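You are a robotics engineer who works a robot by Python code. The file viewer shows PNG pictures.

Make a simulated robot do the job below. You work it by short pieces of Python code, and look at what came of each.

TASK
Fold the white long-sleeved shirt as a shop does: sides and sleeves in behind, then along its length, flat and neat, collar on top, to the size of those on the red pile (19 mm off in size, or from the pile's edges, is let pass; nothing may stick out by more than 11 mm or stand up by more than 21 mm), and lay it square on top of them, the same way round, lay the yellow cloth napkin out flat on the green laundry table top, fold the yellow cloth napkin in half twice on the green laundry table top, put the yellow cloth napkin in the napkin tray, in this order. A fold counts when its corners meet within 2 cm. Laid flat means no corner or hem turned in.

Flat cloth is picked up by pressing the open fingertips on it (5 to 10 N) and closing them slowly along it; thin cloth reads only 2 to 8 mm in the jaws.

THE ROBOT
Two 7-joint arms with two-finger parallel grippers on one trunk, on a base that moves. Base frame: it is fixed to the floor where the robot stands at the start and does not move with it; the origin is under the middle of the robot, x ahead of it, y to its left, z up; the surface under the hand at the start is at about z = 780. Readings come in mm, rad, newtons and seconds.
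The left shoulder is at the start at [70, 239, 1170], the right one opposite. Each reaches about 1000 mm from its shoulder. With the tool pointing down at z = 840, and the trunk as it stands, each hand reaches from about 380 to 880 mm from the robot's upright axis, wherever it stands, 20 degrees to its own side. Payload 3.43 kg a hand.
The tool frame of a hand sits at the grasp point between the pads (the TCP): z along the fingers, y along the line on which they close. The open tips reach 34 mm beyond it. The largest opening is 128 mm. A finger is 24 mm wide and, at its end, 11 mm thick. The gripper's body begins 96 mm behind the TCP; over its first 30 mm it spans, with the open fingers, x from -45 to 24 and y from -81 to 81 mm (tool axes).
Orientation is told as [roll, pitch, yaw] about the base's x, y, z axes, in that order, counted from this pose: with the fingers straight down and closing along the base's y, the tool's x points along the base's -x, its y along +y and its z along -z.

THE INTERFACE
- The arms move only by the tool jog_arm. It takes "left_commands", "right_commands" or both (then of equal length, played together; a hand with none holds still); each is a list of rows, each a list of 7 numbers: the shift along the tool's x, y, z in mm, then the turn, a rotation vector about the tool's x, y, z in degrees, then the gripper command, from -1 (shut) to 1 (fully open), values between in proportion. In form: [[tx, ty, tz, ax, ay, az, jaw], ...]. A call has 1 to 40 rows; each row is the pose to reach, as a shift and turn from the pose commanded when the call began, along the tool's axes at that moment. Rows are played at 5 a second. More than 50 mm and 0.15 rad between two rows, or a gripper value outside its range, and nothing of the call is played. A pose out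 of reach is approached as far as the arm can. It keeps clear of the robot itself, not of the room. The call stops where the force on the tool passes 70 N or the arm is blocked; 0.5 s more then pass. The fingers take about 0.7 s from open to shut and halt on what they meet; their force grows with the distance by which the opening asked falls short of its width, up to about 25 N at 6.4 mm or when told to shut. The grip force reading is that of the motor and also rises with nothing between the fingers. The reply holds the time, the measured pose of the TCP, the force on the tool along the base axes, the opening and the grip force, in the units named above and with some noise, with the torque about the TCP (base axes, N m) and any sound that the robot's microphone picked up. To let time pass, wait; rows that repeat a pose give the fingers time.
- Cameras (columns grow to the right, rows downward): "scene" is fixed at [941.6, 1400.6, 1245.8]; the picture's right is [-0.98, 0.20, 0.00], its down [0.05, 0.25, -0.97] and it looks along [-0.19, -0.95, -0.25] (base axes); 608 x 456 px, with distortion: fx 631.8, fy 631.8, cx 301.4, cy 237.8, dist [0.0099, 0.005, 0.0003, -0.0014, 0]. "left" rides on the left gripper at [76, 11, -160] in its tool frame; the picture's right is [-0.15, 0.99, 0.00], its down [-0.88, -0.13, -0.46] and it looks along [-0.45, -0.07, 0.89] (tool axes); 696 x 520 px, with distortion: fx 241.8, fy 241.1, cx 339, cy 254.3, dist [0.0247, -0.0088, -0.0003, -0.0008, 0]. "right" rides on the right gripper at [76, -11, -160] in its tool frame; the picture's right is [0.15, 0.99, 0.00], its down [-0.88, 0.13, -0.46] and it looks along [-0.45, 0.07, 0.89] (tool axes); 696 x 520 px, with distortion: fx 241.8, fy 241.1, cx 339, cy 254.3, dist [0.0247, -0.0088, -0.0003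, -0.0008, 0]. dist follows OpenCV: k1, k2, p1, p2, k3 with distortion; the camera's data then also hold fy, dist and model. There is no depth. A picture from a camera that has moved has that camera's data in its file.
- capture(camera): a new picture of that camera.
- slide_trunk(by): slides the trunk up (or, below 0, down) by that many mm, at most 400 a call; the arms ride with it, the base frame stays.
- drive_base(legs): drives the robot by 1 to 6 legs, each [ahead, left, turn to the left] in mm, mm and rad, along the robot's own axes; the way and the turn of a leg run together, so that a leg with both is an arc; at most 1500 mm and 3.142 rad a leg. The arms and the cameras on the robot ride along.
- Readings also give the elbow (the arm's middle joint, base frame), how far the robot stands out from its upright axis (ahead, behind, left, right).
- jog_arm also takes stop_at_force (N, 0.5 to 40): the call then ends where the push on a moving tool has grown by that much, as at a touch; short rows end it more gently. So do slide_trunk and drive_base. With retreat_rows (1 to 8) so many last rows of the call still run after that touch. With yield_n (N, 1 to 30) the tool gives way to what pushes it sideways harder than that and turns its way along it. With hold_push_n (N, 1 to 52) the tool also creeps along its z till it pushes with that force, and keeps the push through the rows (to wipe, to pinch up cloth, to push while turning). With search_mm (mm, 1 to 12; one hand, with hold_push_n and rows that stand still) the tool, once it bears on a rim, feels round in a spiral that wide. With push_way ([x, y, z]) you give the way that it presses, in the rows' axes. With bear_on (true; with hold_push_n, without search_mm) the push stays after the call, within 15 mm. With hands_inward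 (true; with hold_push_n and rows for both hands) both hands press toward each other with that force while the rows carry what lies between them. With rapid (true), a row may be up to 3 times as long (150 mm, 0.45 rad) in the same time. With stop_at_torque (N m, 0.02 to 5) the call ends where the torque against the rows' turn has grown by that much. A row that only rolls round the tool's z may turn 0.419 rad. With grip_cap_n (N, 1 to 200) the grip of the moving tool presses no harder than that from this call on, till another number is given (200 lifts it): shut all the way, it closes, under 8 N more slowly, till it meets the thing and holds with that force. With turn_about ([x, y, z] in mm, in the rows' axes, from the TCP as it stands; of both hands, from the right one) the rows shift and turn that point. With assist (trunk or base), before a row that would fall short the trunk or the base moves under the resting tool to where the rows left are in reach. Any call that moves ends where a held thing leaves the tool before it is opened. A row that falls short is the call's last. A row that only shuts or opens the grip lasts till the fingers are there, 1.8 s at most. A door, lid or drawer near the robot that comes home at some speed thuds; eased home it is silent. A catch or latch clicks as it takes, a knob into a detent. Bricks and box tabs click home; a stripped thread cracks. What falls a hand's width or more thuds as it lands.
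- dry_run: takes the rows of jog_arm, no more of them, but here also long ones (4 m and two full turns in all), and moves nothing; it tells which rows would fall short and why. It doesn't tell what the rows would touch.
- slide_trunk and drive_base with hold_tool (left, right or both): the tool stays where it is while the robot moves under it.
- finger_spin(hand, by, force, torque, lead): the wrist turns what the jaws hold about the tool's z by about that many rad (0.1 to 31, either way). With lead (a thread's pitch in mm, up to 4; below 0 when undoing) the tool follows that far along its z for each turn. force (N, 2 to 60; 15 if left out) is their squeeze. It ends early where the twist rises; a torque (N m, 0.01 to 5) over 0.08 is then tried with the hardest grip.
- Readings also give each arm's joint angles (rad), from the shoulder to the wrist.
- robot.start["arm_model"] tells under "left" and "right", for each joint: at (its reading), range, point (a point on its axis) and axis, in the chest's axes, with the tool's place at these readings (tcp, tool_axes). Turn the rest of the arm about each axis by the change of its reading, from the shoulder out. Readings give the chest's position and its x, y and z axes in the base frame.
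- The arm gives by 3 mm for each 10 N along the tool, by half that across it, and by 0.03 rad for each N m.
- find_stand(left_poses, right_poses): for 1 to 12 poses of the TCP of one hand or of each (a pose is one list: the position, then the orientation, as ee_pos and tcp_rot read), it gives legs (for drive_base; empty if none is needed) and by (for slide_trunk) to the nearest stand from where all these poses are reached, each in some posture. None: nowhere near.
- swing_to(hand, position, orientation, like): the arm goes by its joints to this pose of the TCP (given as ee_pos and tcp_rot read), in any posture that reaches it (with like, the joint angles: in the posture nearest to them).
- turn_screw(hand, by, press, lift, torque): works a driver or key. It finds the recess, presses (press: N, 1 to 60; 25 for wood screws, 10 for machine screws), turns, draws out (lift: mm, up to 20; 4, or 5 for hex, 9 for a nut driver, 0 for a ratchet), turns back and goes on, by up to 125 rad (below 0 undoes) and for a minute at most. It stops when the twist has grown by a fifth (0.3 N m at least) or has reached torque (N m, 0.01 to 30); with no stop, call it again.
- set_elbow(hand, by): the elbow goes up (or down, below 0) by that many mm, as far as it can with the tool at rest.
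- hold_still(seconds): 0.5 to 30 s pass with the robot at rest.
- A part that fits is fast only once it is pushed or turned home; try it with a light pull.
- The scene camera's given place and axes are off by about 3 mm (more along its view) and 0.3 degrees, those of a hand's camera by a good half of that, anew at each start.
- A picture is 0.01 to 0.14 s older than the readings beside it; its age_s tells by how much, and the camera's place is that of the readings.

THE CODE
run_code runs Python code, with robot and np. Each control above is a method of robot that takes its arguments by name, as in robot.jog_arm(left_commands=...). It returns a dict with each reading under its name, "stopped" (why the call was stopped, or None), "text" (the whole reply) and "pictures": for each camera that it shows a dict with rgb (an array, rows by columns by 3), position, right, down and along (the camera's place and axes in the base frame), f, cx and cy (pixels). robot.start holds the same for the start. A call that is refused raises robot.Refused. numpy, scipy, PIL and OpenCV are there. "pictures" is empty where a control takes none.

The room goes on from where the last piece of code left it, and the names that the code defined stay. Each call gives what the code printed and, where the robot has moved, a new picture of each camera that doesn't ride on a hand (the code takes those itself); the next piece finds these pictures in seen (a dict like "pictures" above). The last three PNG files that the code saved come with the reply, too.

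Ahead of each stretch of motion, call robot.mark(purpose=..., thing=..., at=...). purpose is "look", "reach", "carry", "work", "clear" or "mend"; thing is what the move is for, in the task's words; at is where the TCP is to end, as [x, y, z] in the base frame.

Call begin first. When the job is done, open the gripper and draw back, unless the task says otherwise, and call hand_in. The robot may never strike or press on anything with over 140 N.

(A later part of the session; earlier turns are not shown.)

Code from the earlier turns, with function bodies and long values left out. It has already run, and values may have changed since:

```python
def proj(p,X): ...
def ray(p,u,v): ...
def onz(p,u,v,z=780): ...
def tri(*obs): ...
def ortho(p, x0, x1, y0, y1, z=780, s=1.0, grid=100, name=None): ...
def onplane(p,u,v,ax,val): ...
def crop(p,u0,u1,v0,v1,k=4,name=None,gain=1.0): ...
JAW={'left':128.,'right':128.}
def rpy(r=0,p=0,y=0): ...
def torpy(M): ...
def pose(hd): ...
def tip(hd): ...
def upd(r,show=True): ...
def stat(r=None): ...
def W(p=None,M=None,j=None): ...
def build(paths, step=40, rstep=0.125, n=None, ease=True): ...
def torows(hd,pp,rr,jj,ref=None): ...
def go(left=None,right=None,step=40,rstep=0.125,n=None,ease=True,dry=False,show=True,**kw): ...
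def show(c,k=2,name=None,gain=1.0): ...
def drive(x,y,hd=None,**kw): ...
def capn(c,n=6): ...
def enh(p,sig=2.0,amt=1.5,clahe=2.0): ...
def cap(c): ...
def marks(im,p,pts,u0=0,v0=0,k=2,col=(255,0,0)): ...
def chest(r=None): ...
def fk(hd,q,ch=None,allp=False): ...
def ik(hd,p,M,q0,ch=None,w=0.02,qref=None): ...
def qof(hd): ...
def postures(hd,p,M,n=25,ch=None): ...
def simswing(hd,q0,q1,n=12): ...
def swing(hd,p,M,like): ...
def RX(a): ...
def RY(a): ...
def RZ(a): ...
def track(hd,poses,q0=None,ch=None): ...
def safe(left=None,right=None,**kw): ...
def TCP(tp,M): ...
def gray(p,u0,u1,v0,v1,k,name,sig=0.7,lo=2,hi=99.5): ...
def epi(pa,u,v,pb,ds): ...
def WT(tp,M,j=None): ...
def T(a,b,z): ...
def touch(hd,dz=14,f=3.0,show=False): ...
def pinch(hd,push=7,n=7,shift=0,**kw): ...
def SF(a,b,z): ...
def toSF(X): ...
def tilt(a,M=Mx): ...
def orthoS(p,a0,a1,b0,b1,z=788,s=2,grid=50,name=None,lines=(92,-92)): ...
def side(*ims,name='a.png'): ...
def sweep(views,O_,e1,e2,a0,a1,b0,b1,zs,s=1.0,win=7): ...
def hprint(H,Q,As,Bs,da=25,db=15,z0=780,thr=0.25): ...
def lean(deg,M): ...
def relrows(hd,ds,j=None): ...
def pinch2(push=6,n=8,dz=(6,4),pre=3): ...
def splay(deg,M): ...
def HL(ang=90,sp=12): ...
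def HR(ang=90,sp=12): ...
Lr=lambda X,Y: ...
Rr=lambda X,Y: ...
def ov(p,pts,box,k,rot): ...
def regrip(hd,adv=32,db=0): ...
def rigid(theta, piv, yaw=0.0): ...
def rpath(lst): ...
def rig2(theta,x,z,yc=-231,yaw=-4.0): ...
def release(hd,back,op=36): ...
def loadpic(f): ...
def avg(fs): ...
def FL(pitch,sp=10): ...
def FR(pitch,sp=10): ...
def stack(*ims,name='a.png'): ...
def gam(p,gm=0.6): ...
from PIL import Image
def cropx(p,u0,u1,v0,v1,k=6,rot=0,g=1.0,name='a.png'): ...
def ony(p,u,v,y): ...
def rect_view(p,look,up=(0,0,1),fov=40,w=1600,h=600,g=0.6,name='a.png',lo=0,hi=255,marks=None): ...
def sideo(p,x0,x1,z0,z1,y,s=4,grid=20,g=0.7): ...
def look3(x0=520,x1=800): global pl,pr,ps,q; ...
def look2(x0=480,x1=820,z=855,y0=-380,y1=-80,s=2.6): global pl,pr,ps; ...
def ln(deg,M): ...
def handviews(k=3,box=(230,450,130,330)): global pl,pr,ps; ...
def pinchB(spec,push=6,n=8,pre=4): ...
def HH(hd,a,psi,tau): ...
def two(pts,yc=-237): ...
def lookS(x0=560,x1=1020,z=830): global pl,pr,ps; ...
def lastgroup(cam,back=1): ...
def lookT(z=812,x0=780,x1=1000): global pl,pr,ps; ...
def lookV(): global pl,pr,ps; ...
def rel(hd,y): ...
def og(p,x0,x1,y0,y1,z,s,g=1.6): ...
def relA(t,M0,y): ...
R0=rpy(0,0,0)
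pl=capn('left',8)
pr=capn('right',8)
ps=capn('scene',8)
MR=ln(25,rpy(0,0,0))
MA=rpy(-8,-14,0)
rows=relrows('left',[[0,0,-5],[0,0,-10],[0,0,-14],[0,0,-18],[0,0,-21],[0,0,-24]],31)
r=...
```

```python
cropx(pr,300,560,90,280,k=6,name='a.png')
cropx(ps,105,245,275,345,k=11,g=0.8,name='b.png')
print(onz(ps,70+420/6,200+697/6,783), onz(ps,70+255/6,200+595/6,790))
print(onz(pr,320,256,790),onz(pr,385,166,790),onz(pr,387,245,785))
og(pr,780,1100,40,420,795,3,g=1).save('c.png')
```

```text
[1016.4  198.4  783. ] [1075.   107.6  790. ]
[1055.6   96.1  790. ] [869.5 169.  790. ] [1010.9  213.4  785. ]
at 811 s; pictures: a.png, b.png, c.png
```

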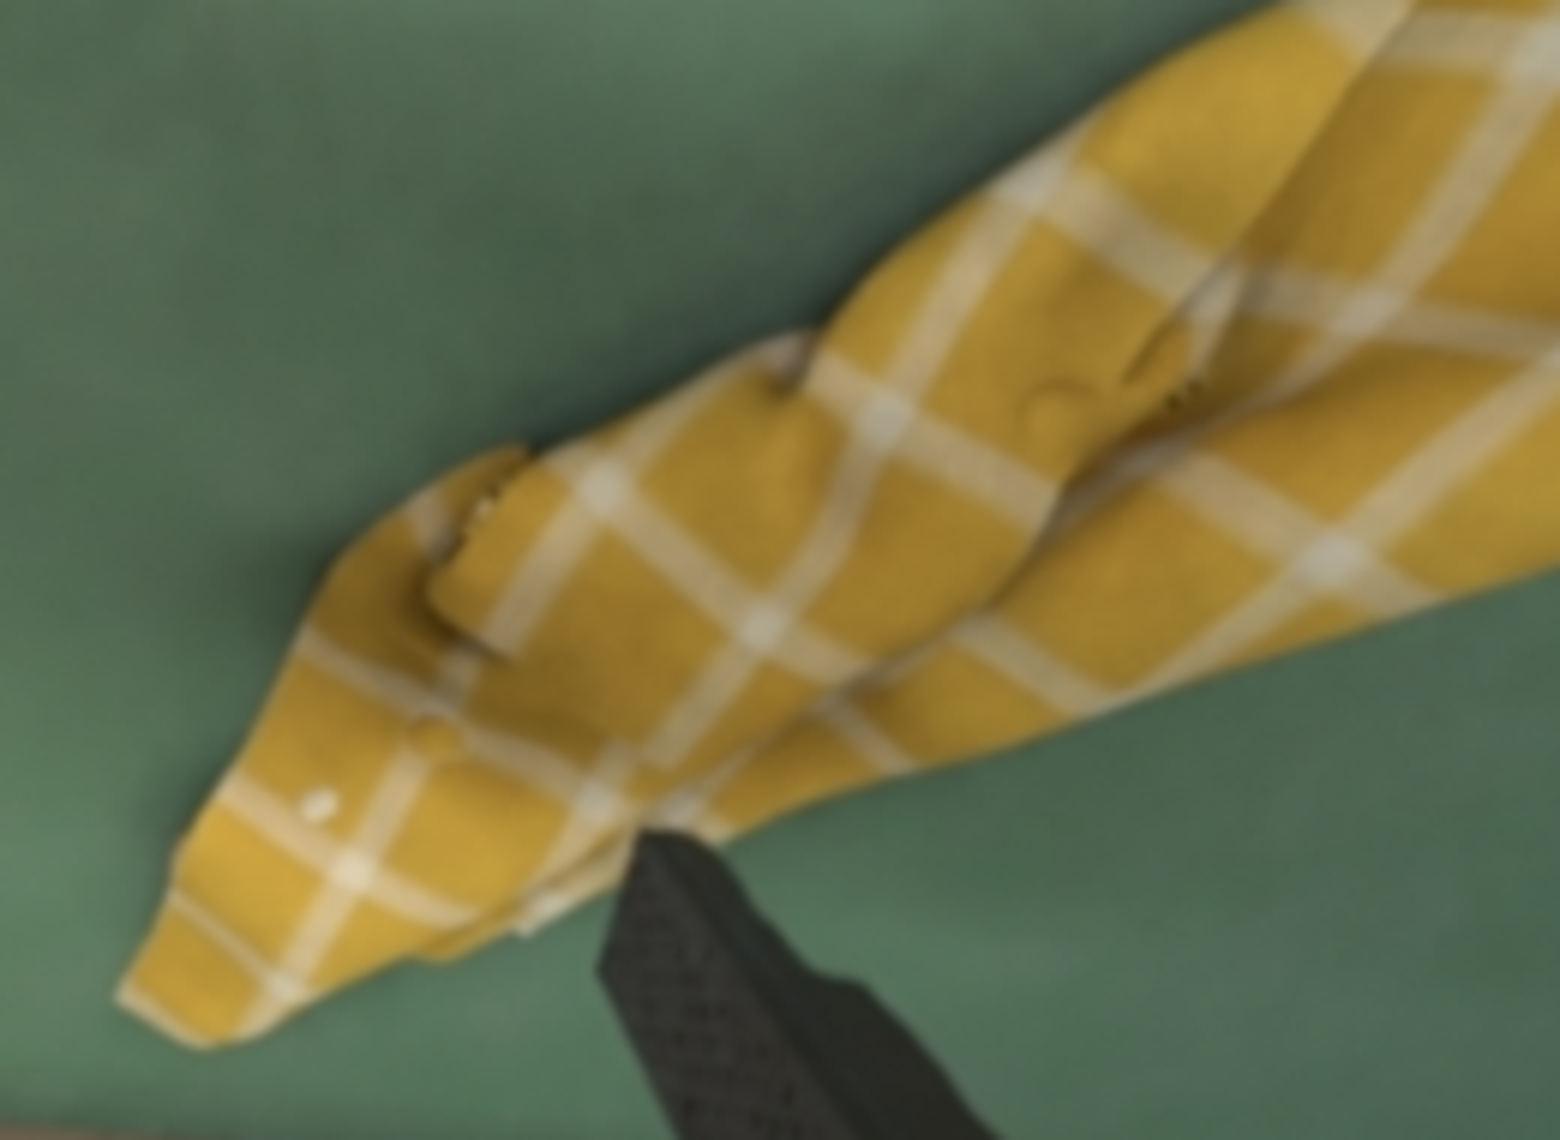

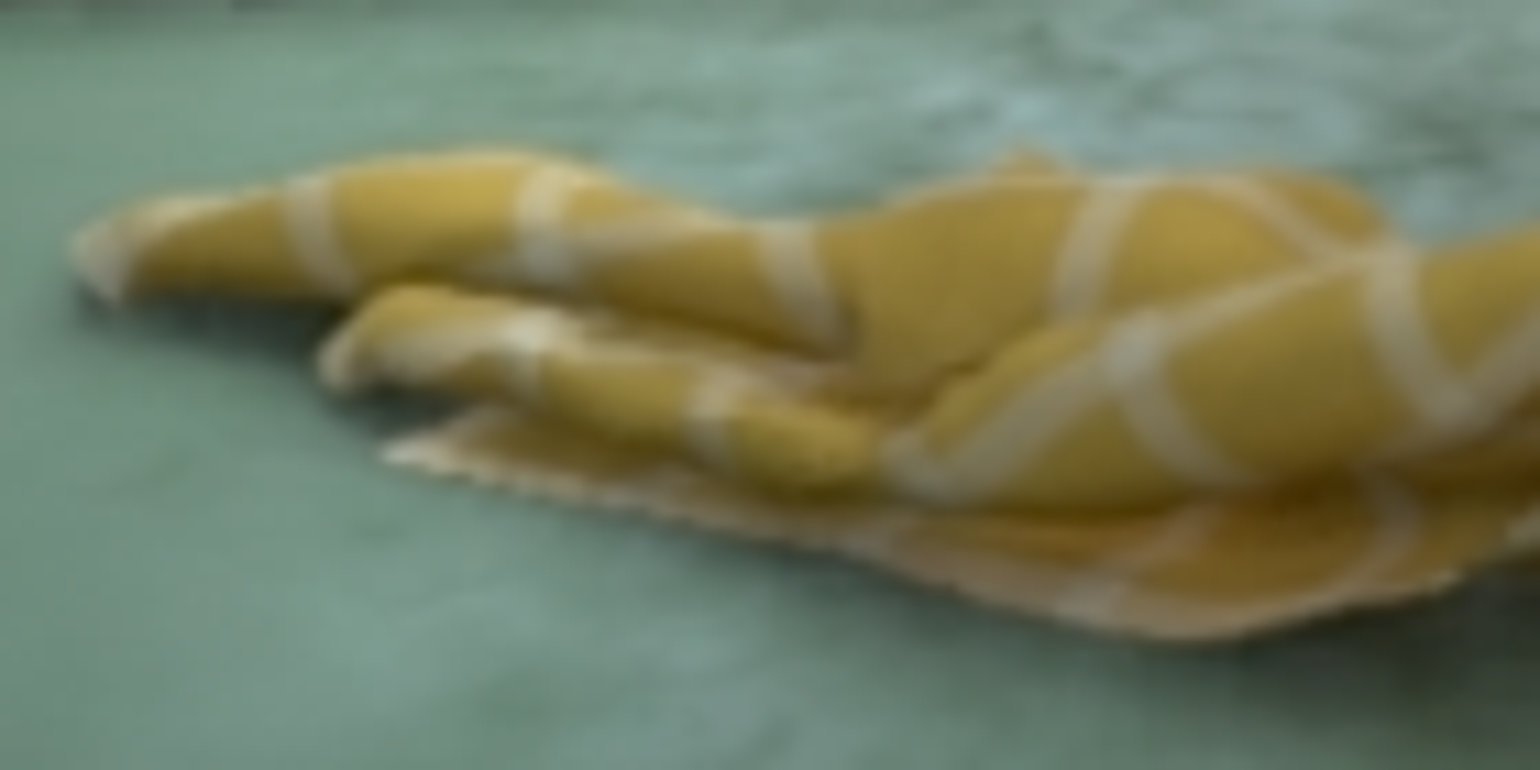

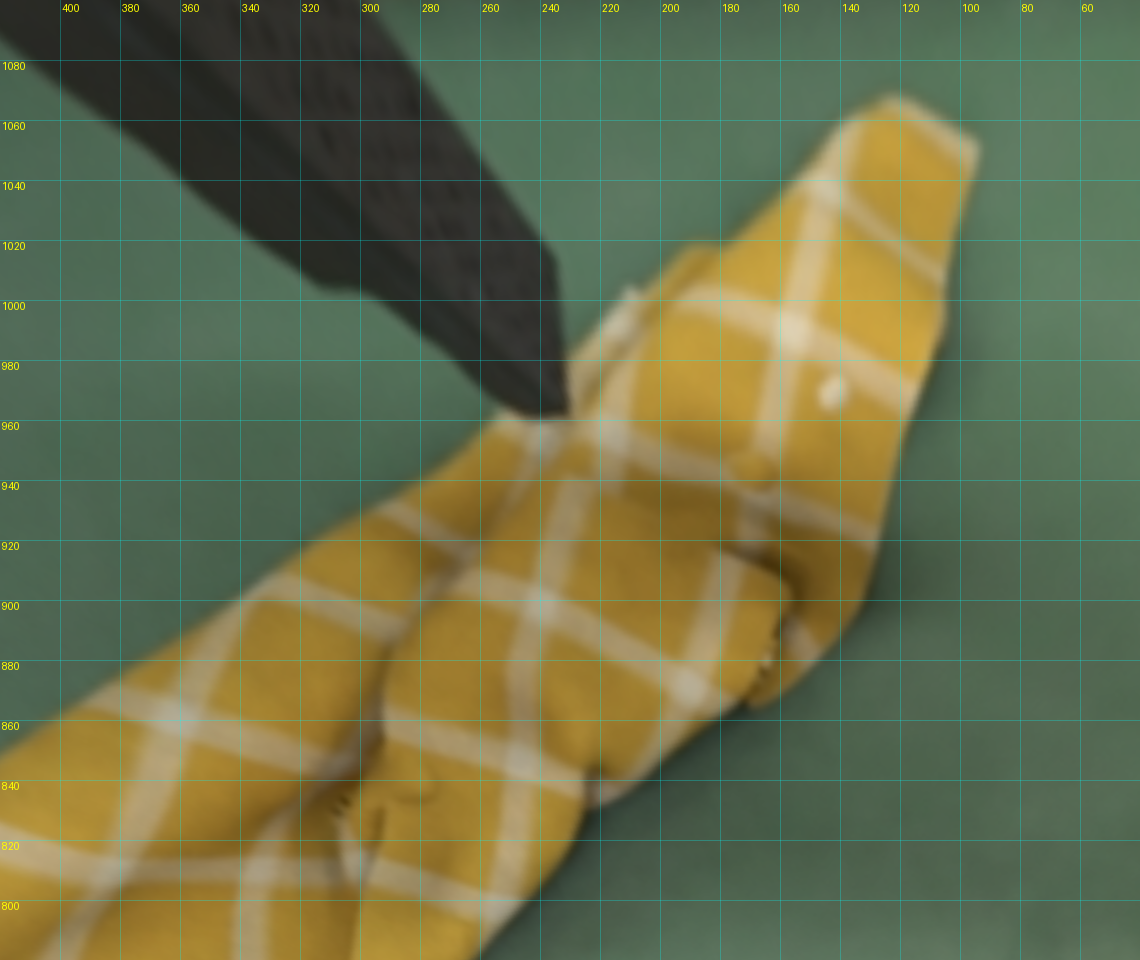

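```python
def Mdir(z,xhint):
    z=np.array(z,float); z/=np.linalg.norm(z); x=np.array(xhint,float); x-=z*(x@z); x/=np.linalg.norm(x); return np.stack([x,np.cross(z,x),z],1)
MLh=HH('left',20,0,35); print(MLh.round(2))
MRs=Mdir([0.45,0.75,-0.5],[0,0,1])
L=[WT([770,400,1020],HH('left',12,35,20),0),WT([800,350,1150],HH('left',18,10,30),0),WT([800,330,1255],MLh,0)]
Rr=[WT([810,90,965],Mdir([0.4,0.25,-0.9],[-0.3,0.4,0.3]),110),WT([740,100,960],Mdir([0.45,0.5,-0.75],[0,0.3,1]),110),WT([690,130,940],MRs,110)]
r=go(left=L,right=Rr,dry=True,step=30)
```

```text
[[ 0.2   0.94  0.28]
 [ 0.82  0.   -0.57]
 [-0.54  0.34 -0.77]]
dry 23 every row is in reach
at 811 s; pictures: scene
```

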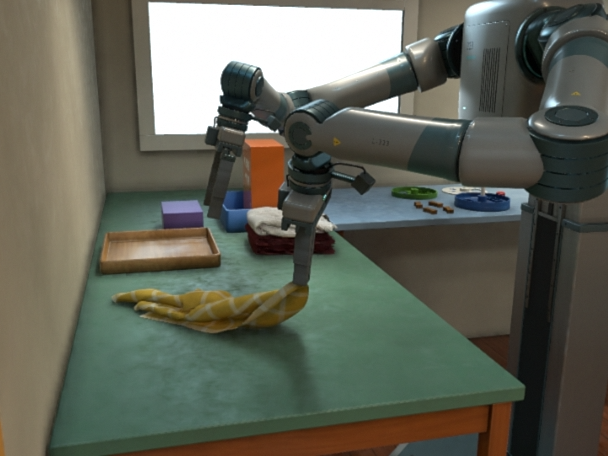

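```python
MRs=Mdir([0.4,0.7,-0.6],[0,0,-1])
Rr=[WT([820,100,965],Mdir([0.33,0.2,-0.92],[-0.9,-0.4,0]),110),WT([760,110,955],Mdir([0.38,0.45,-0.8],[-0.6,-0.8,0]),110),WT([700,140,935],MRs,110)]
robot.mark(purpose='carry',thing='yellow cloth napkin',at=[790,350,1281])
r=safe(left=L,right=Rr,step=30)
def views3():
    global pl,pr,ps
    pr=capn('right',5); pl=capn('left',5); ps=capn('scene',8)
    Image.fromarray(pl['rgb']).resize((1392,1040),Image.BICUBIC).save('a.png')
    Image.fromarray(pr['rgb']).resize((1392,1040),Image.BICUBIC).save('b.png')
views3()
cropx(ps,170,370,60,360,k=4,g=0.75,name='c.png')
```

```text
dry 14 every row is in reach
t 814.4 stopped: None base [171.2, 137.0, -0.004] chestz 1289.9
  left [790.0, 347.6, 1279.7] [23.8, -32.4, -103.2] F [0.4, 0.5, -0.9] open 1.6 gf 9.3 elb [538.8, 685.4, 1261.8]
  right [686.5, 117.0, 956.8] [0.0, -53.1, 59.6] F [-0.2, 0.2, 0.3] open 109.0 gf 0.1 elb [479.6, -364.5, 1051.7]
  > left joints allow a turn about the tool's z of: [2.269, -3.665]
  > right joints allow a turn about the tool's z of: [3.665, -5.061]
at 818 s; pictures: scene, a.png, b.png, c.png
```

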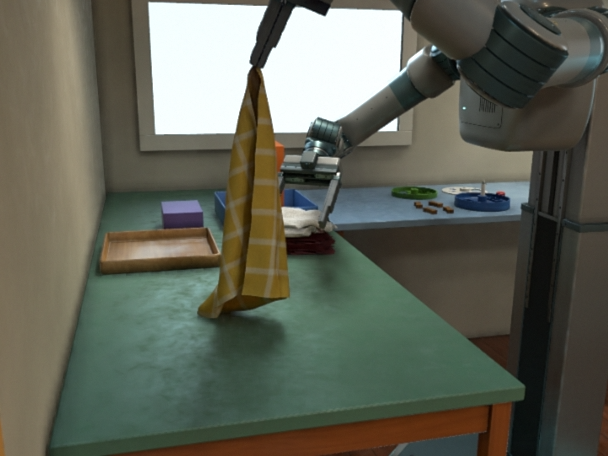

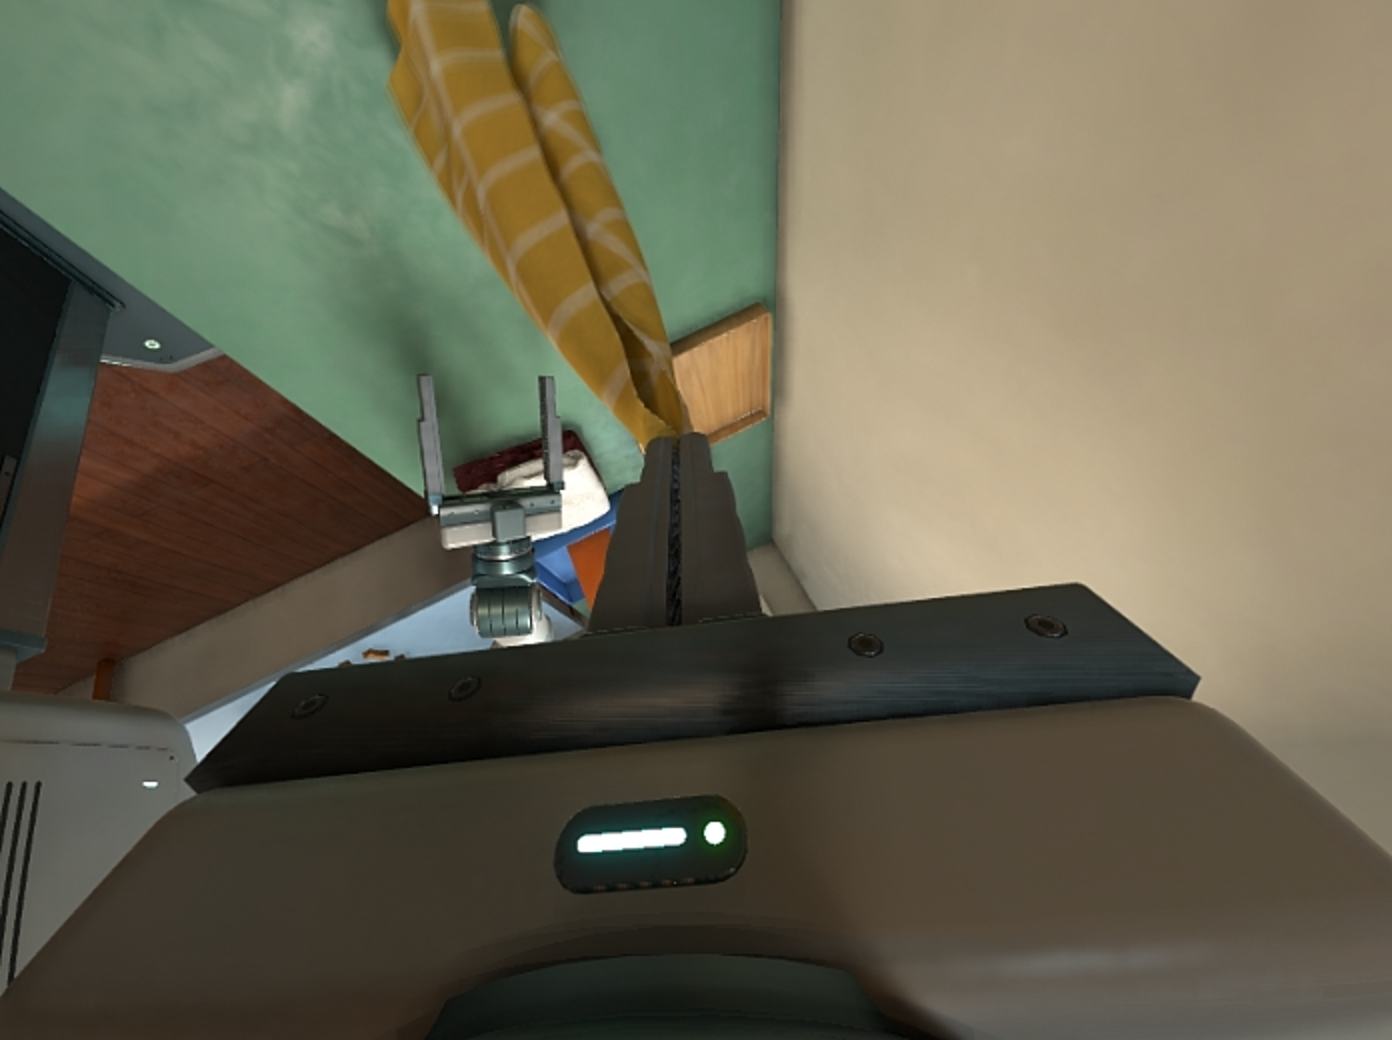

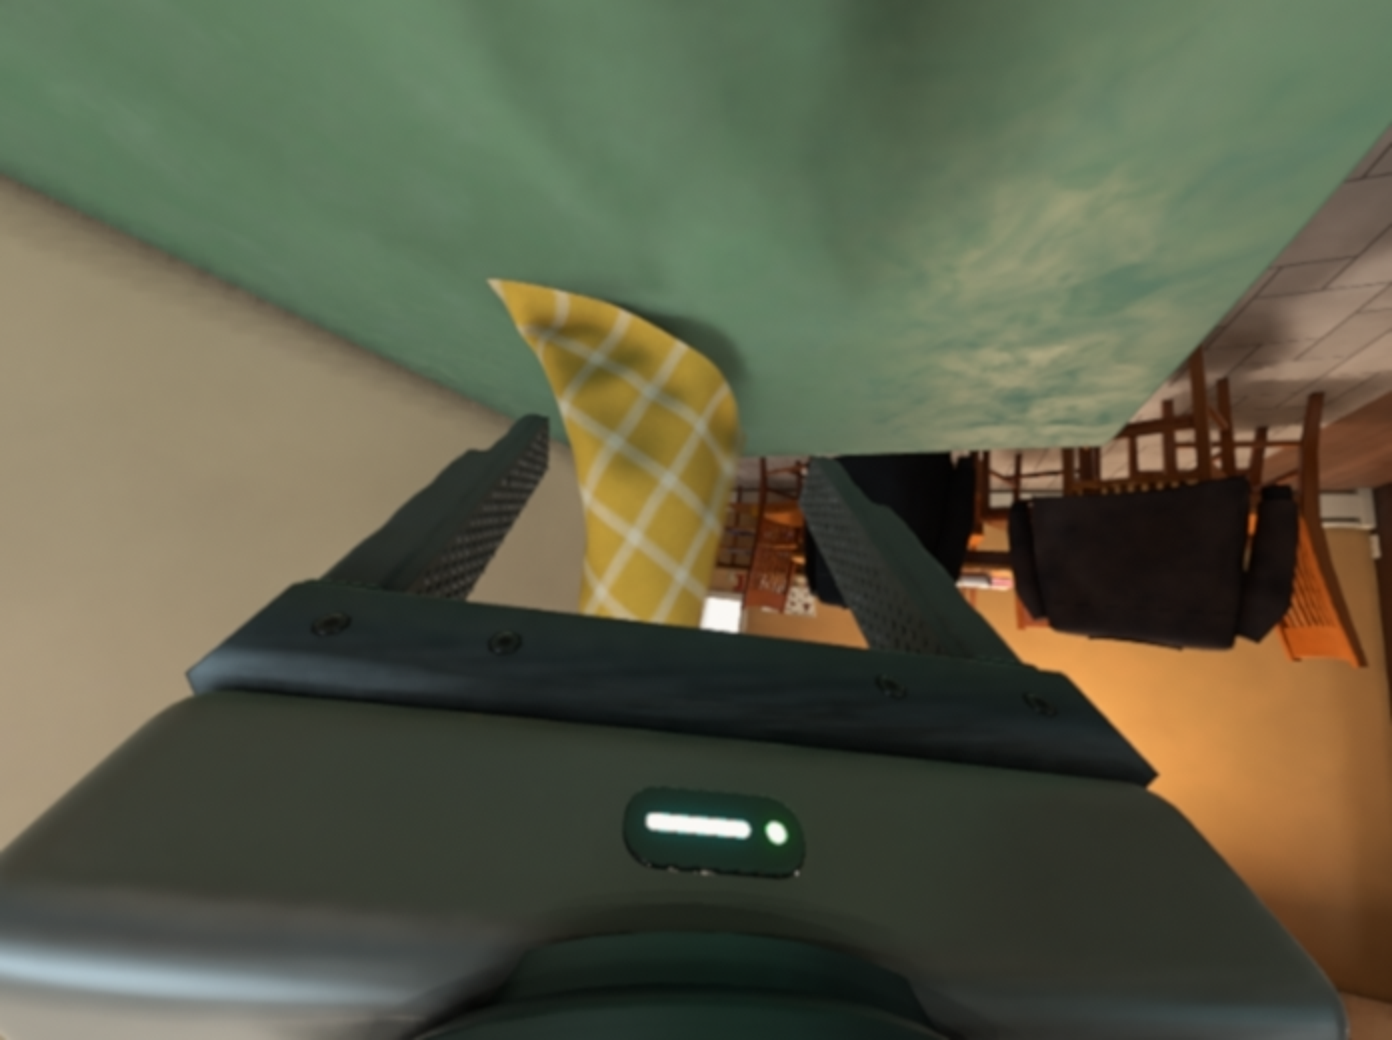

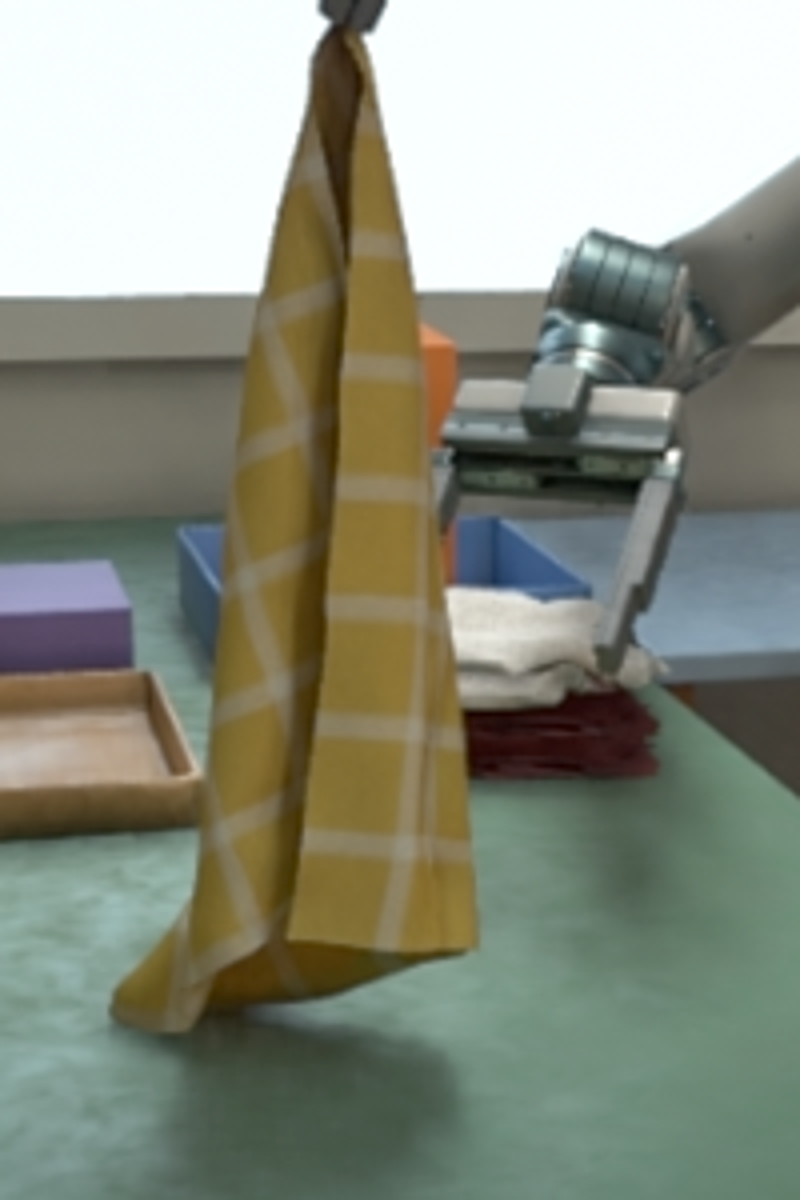

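```python
robot.mark(purpose='carry',thing='yellow cloth napkin',at=[790,348,1400])
r=upd(robot.slide_trunk(by=120))
views3()
cropx(ps,170,370,0,330,k=4,g=0.75,name='c.png')
```

```text
t 820.2 stopped: None base [171.2, 137.0, -0.004] chestz 1406.9
  left [789.6, 348.4, 1398.4] [23.7, -32.6, -103.4] F [0.6, 0.6, -0.5] open 1.6 gf 8.8 elb [538.0, 685.6, 1380.7]
  right [686.4, 116.4, 1074.2] [0.2, -53.1, 59.7] F [0.1, -0.6, 0.1] open 109.0 gf 0.0 elb [482.4, -364.0, 1169.0]
at 825 s; pictures: scene, a.png, b.png, c.png
```

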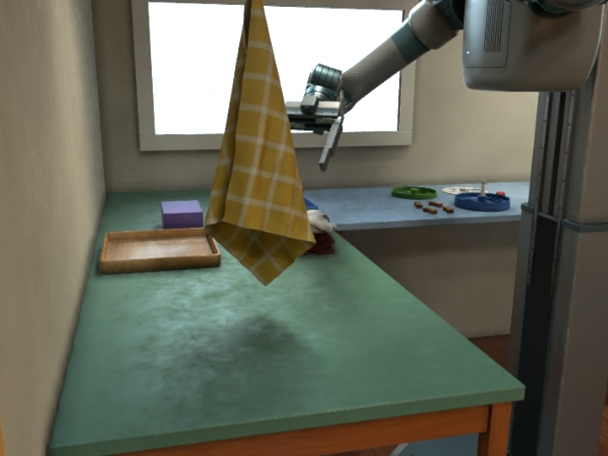

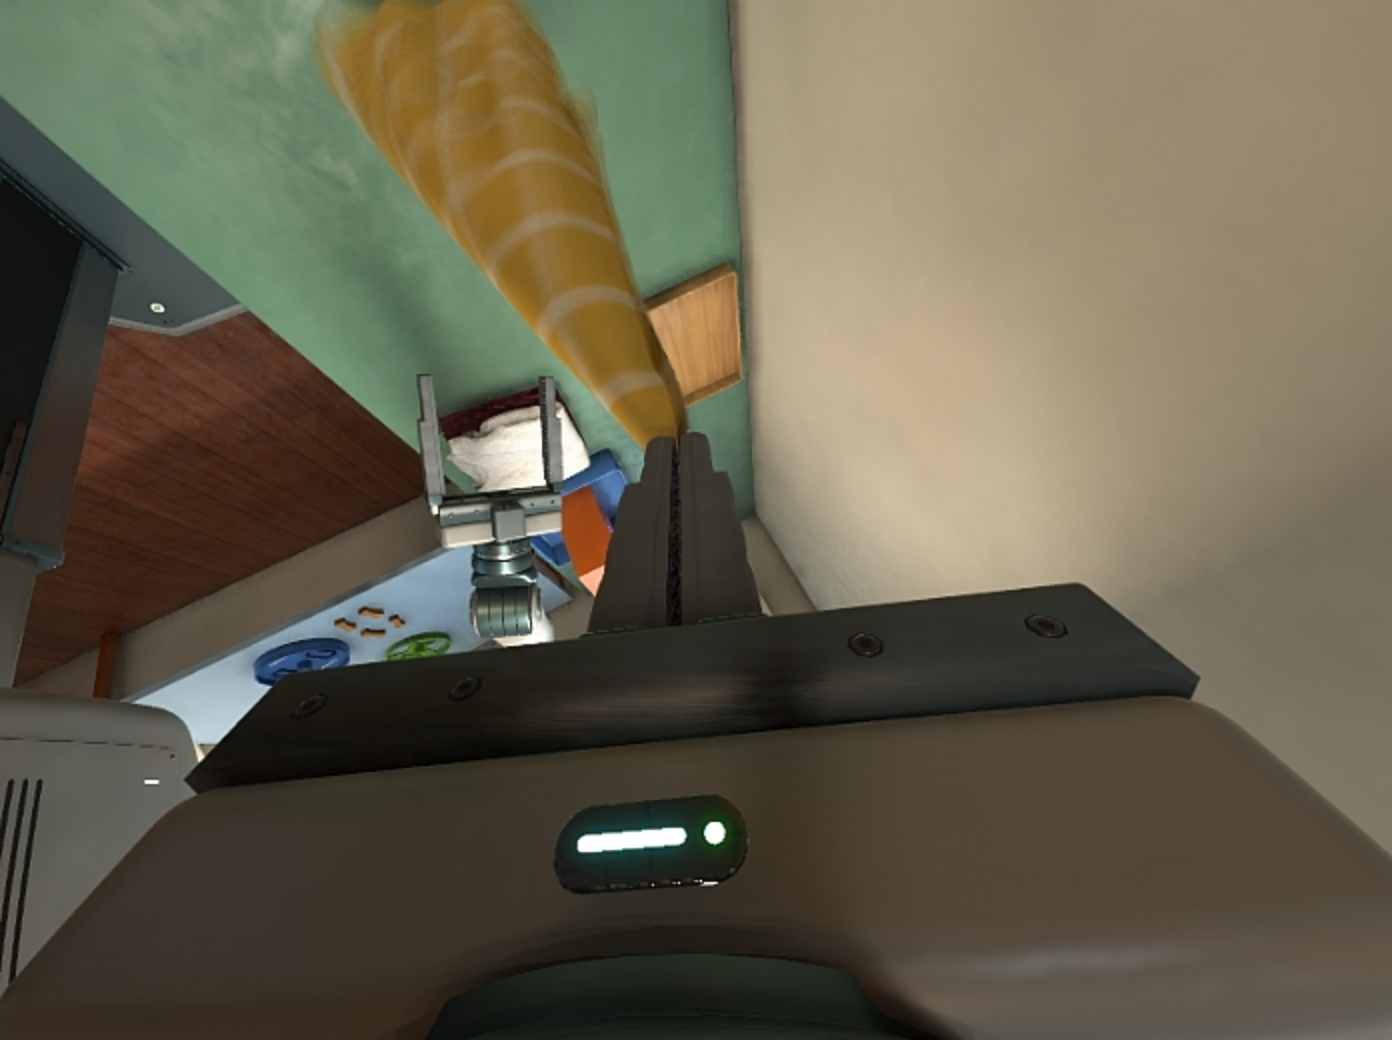

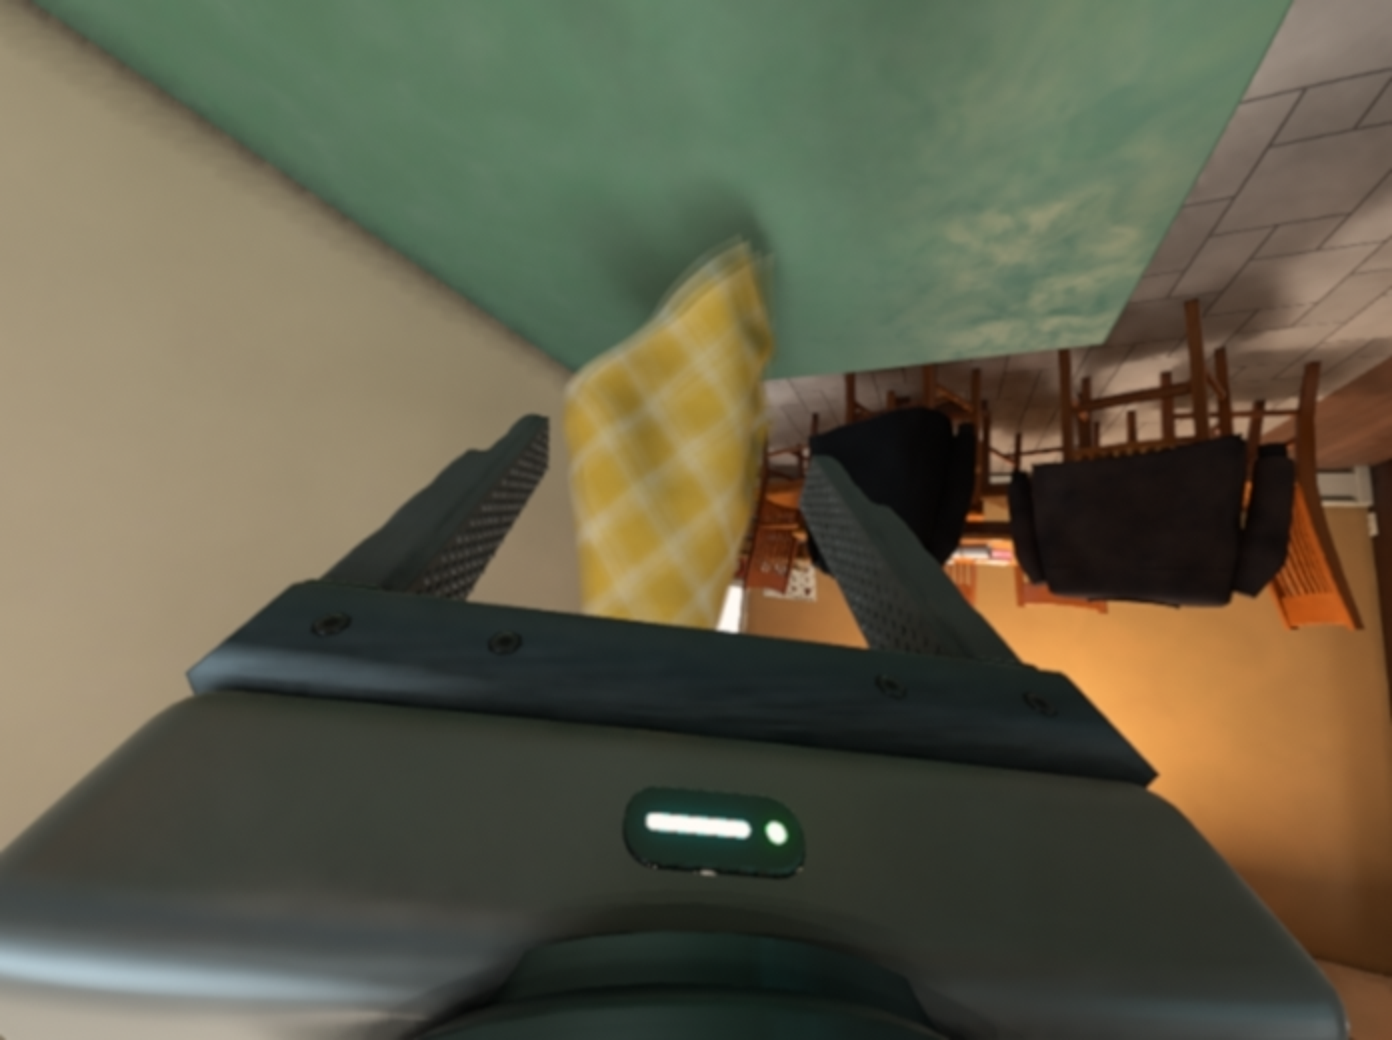

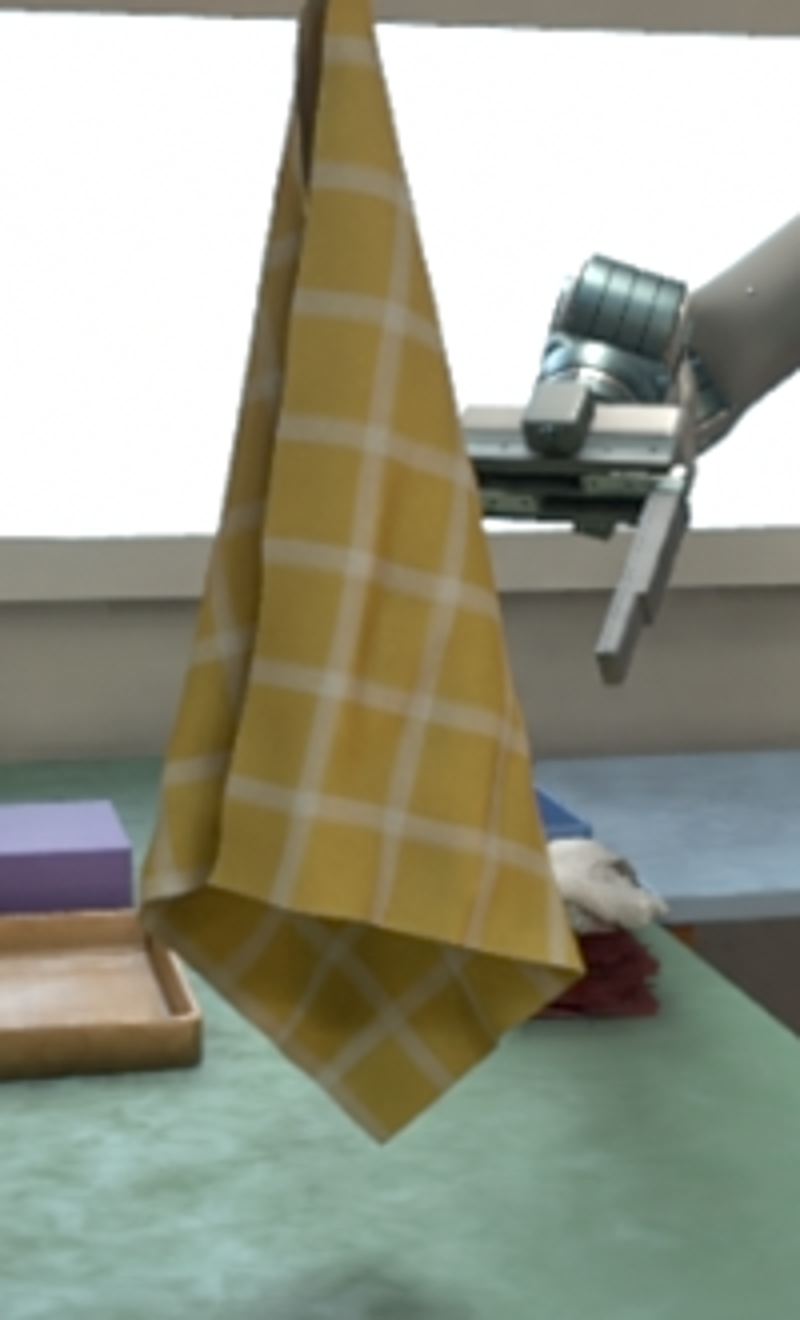

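```python
views3()
cropx(ps,170,370,0,330,k=4,g=0.75,name='c.png')
```

```text
at 825 s; pictures: a.png, b.png, c.png
```

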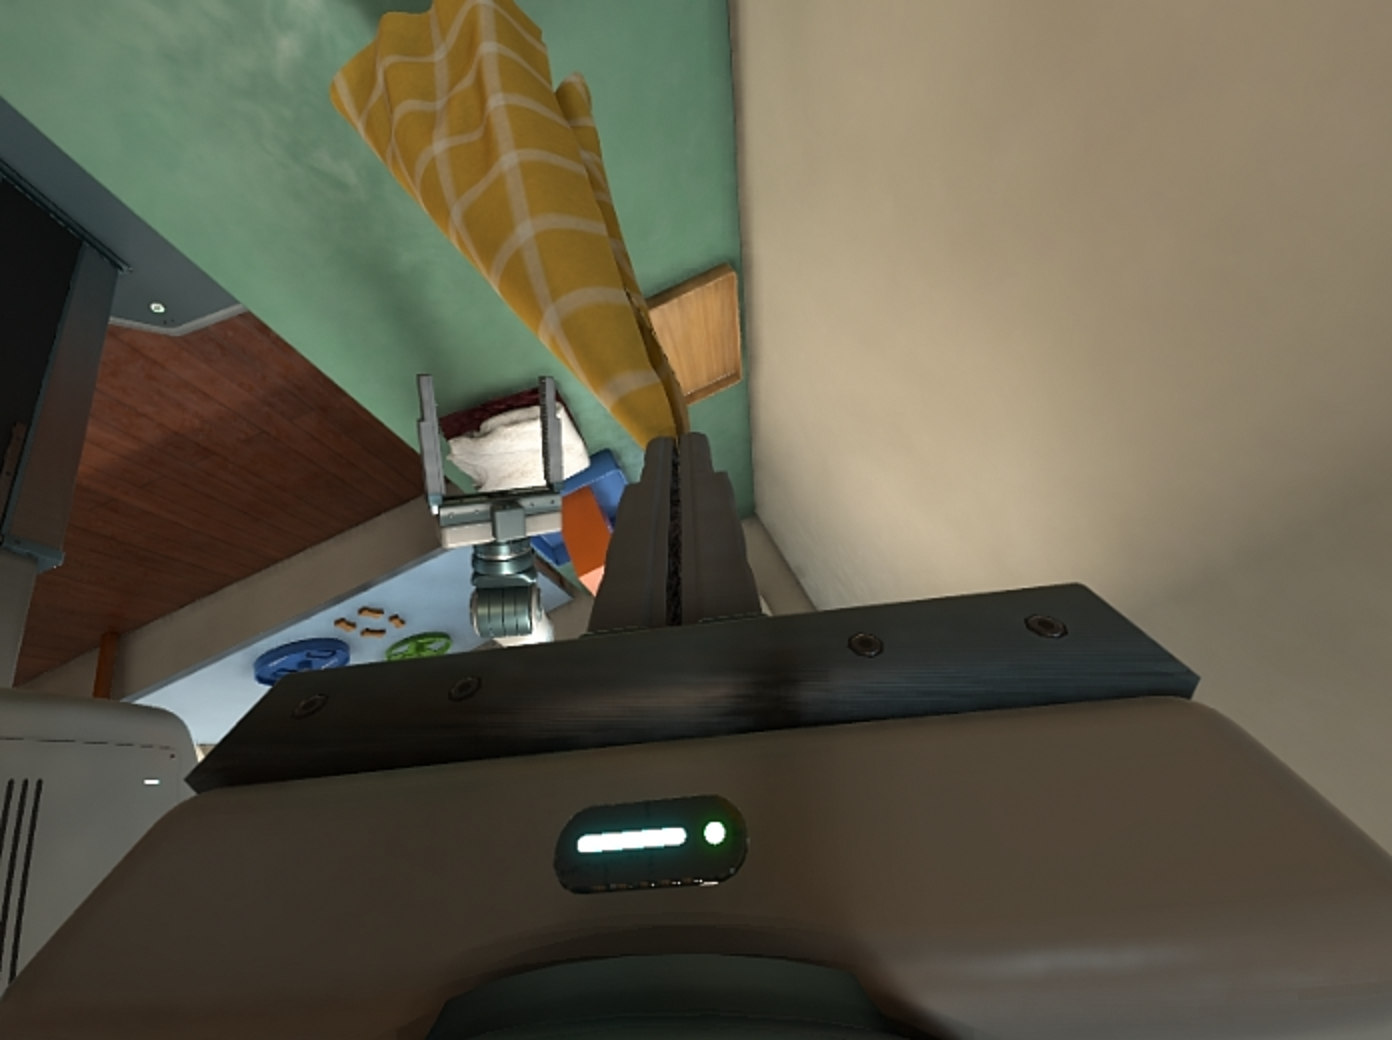

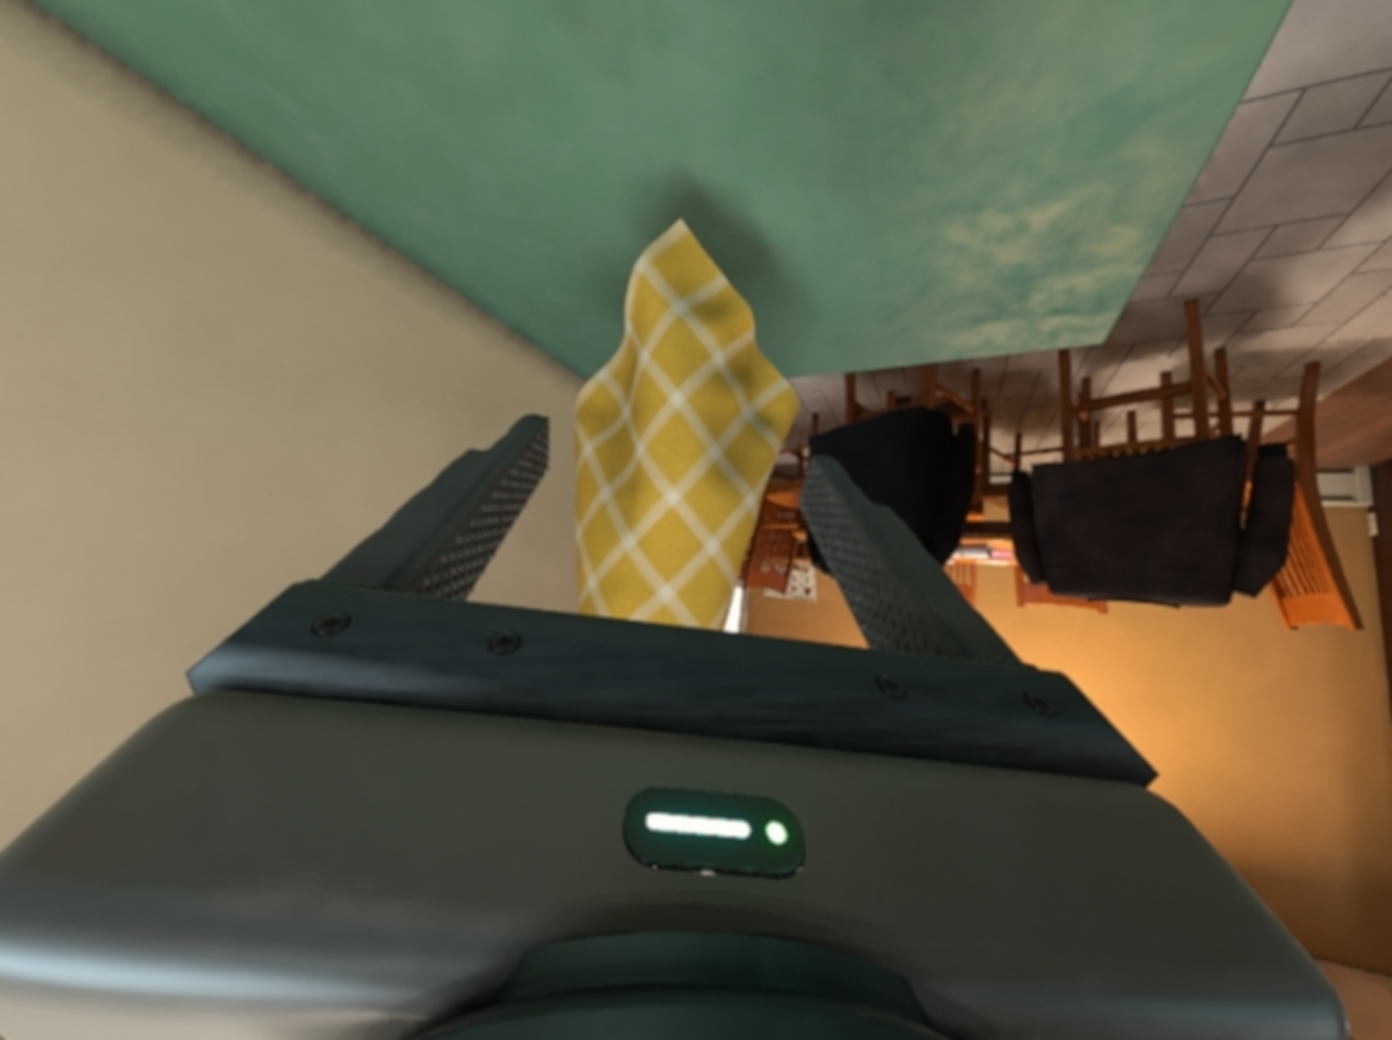

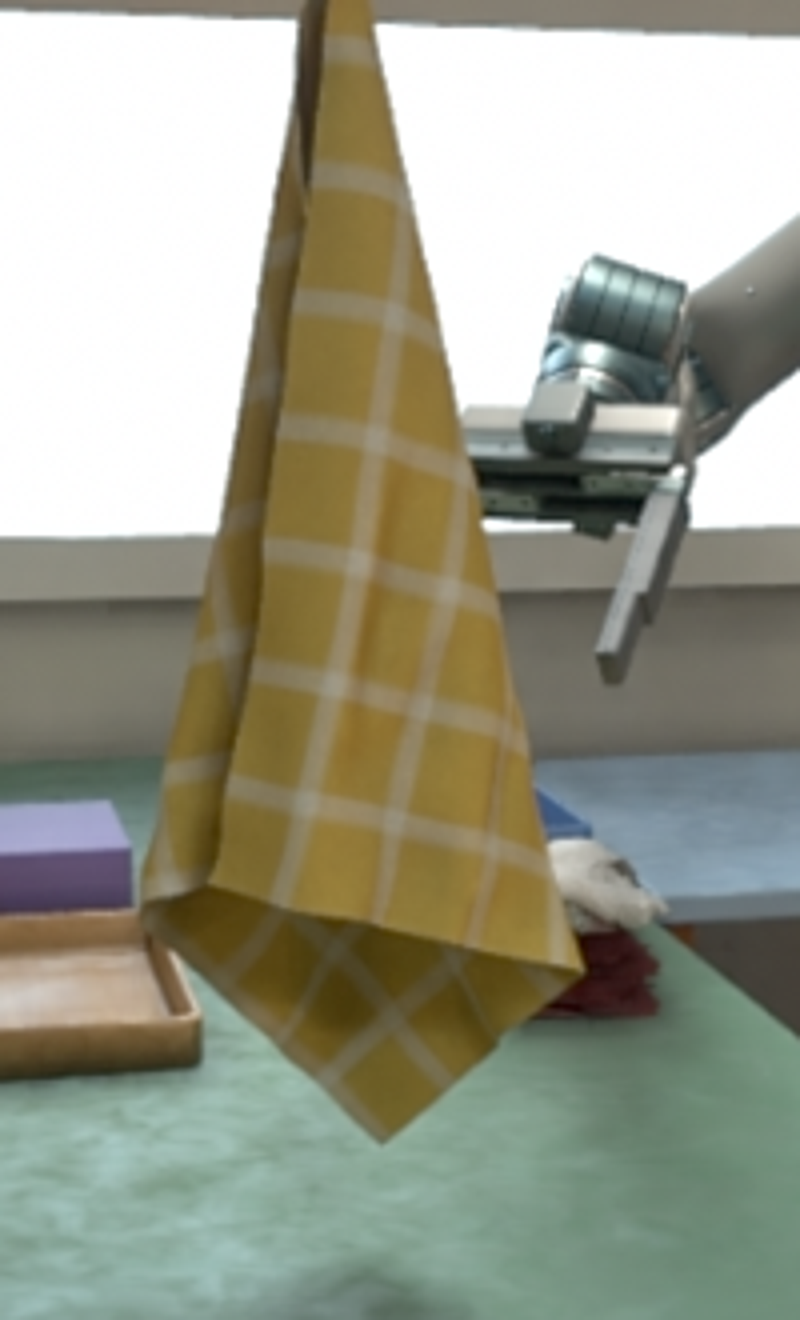

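```python
cropx(pl,150,330,0,150,k=8,g=0.8,name='a.png')
cropx(ps,195,330,170,295,k=9,g=0.7,name='b.png')
Cs=(222.5,220.8)
for z in (960,970,980,990,1000):
    X_=onz(ps,*Cs,z); print(z,X_,proj(pl,X_).round(1),proj(pr,X_).round(1), np.linalg.norm(X_-tip('left')).round())
print('B',tri((ps,265.8,285.5),(pr,341,109.5)), tip('left'))
print('foldR',tri((ps,315.5,243),(pl,166,42),(pr,399,203)))
print('foldL',tri((ps,205.5,227),(pl,291,38),(pr,288,202)))
```

```text
960 [847.2 165.5 960. ] [290.9 126.2] [252.7 167.9] 446.0
970 [850.5 208.7 970. ] [287.8 108.8] [272.  190.3] 423.0
980 [853.8 251.9 980. ] [284.   88.1] [287.5 208.2] 403.0
990 [857.1 295.1 990. ] [279.5  63.2] [300.2 222.9] 388.0
1000 [ 860.4  338.4 1000. ] [273.9  32.6] [310.8 235.2] 377.0
B (array([769.6, 231.8, 840.3]), [array([0.9, 0.3]), array([-1.3,  0.4])]) [ 799.   328.9 1372.2]
foldR (array([700.5, 348.5, 947.4]), [array([-1.1,  4. ]), array([-0.8,  3.8]), array([-1.1,  3.5])])
foldL (array([890.8, 300.5, 963.3]), [array([-1.3, 10. ]), array([0.5, 8.7]), array([0.8, 8.6])])
at 825 s; pictures: a.png, b.png
```

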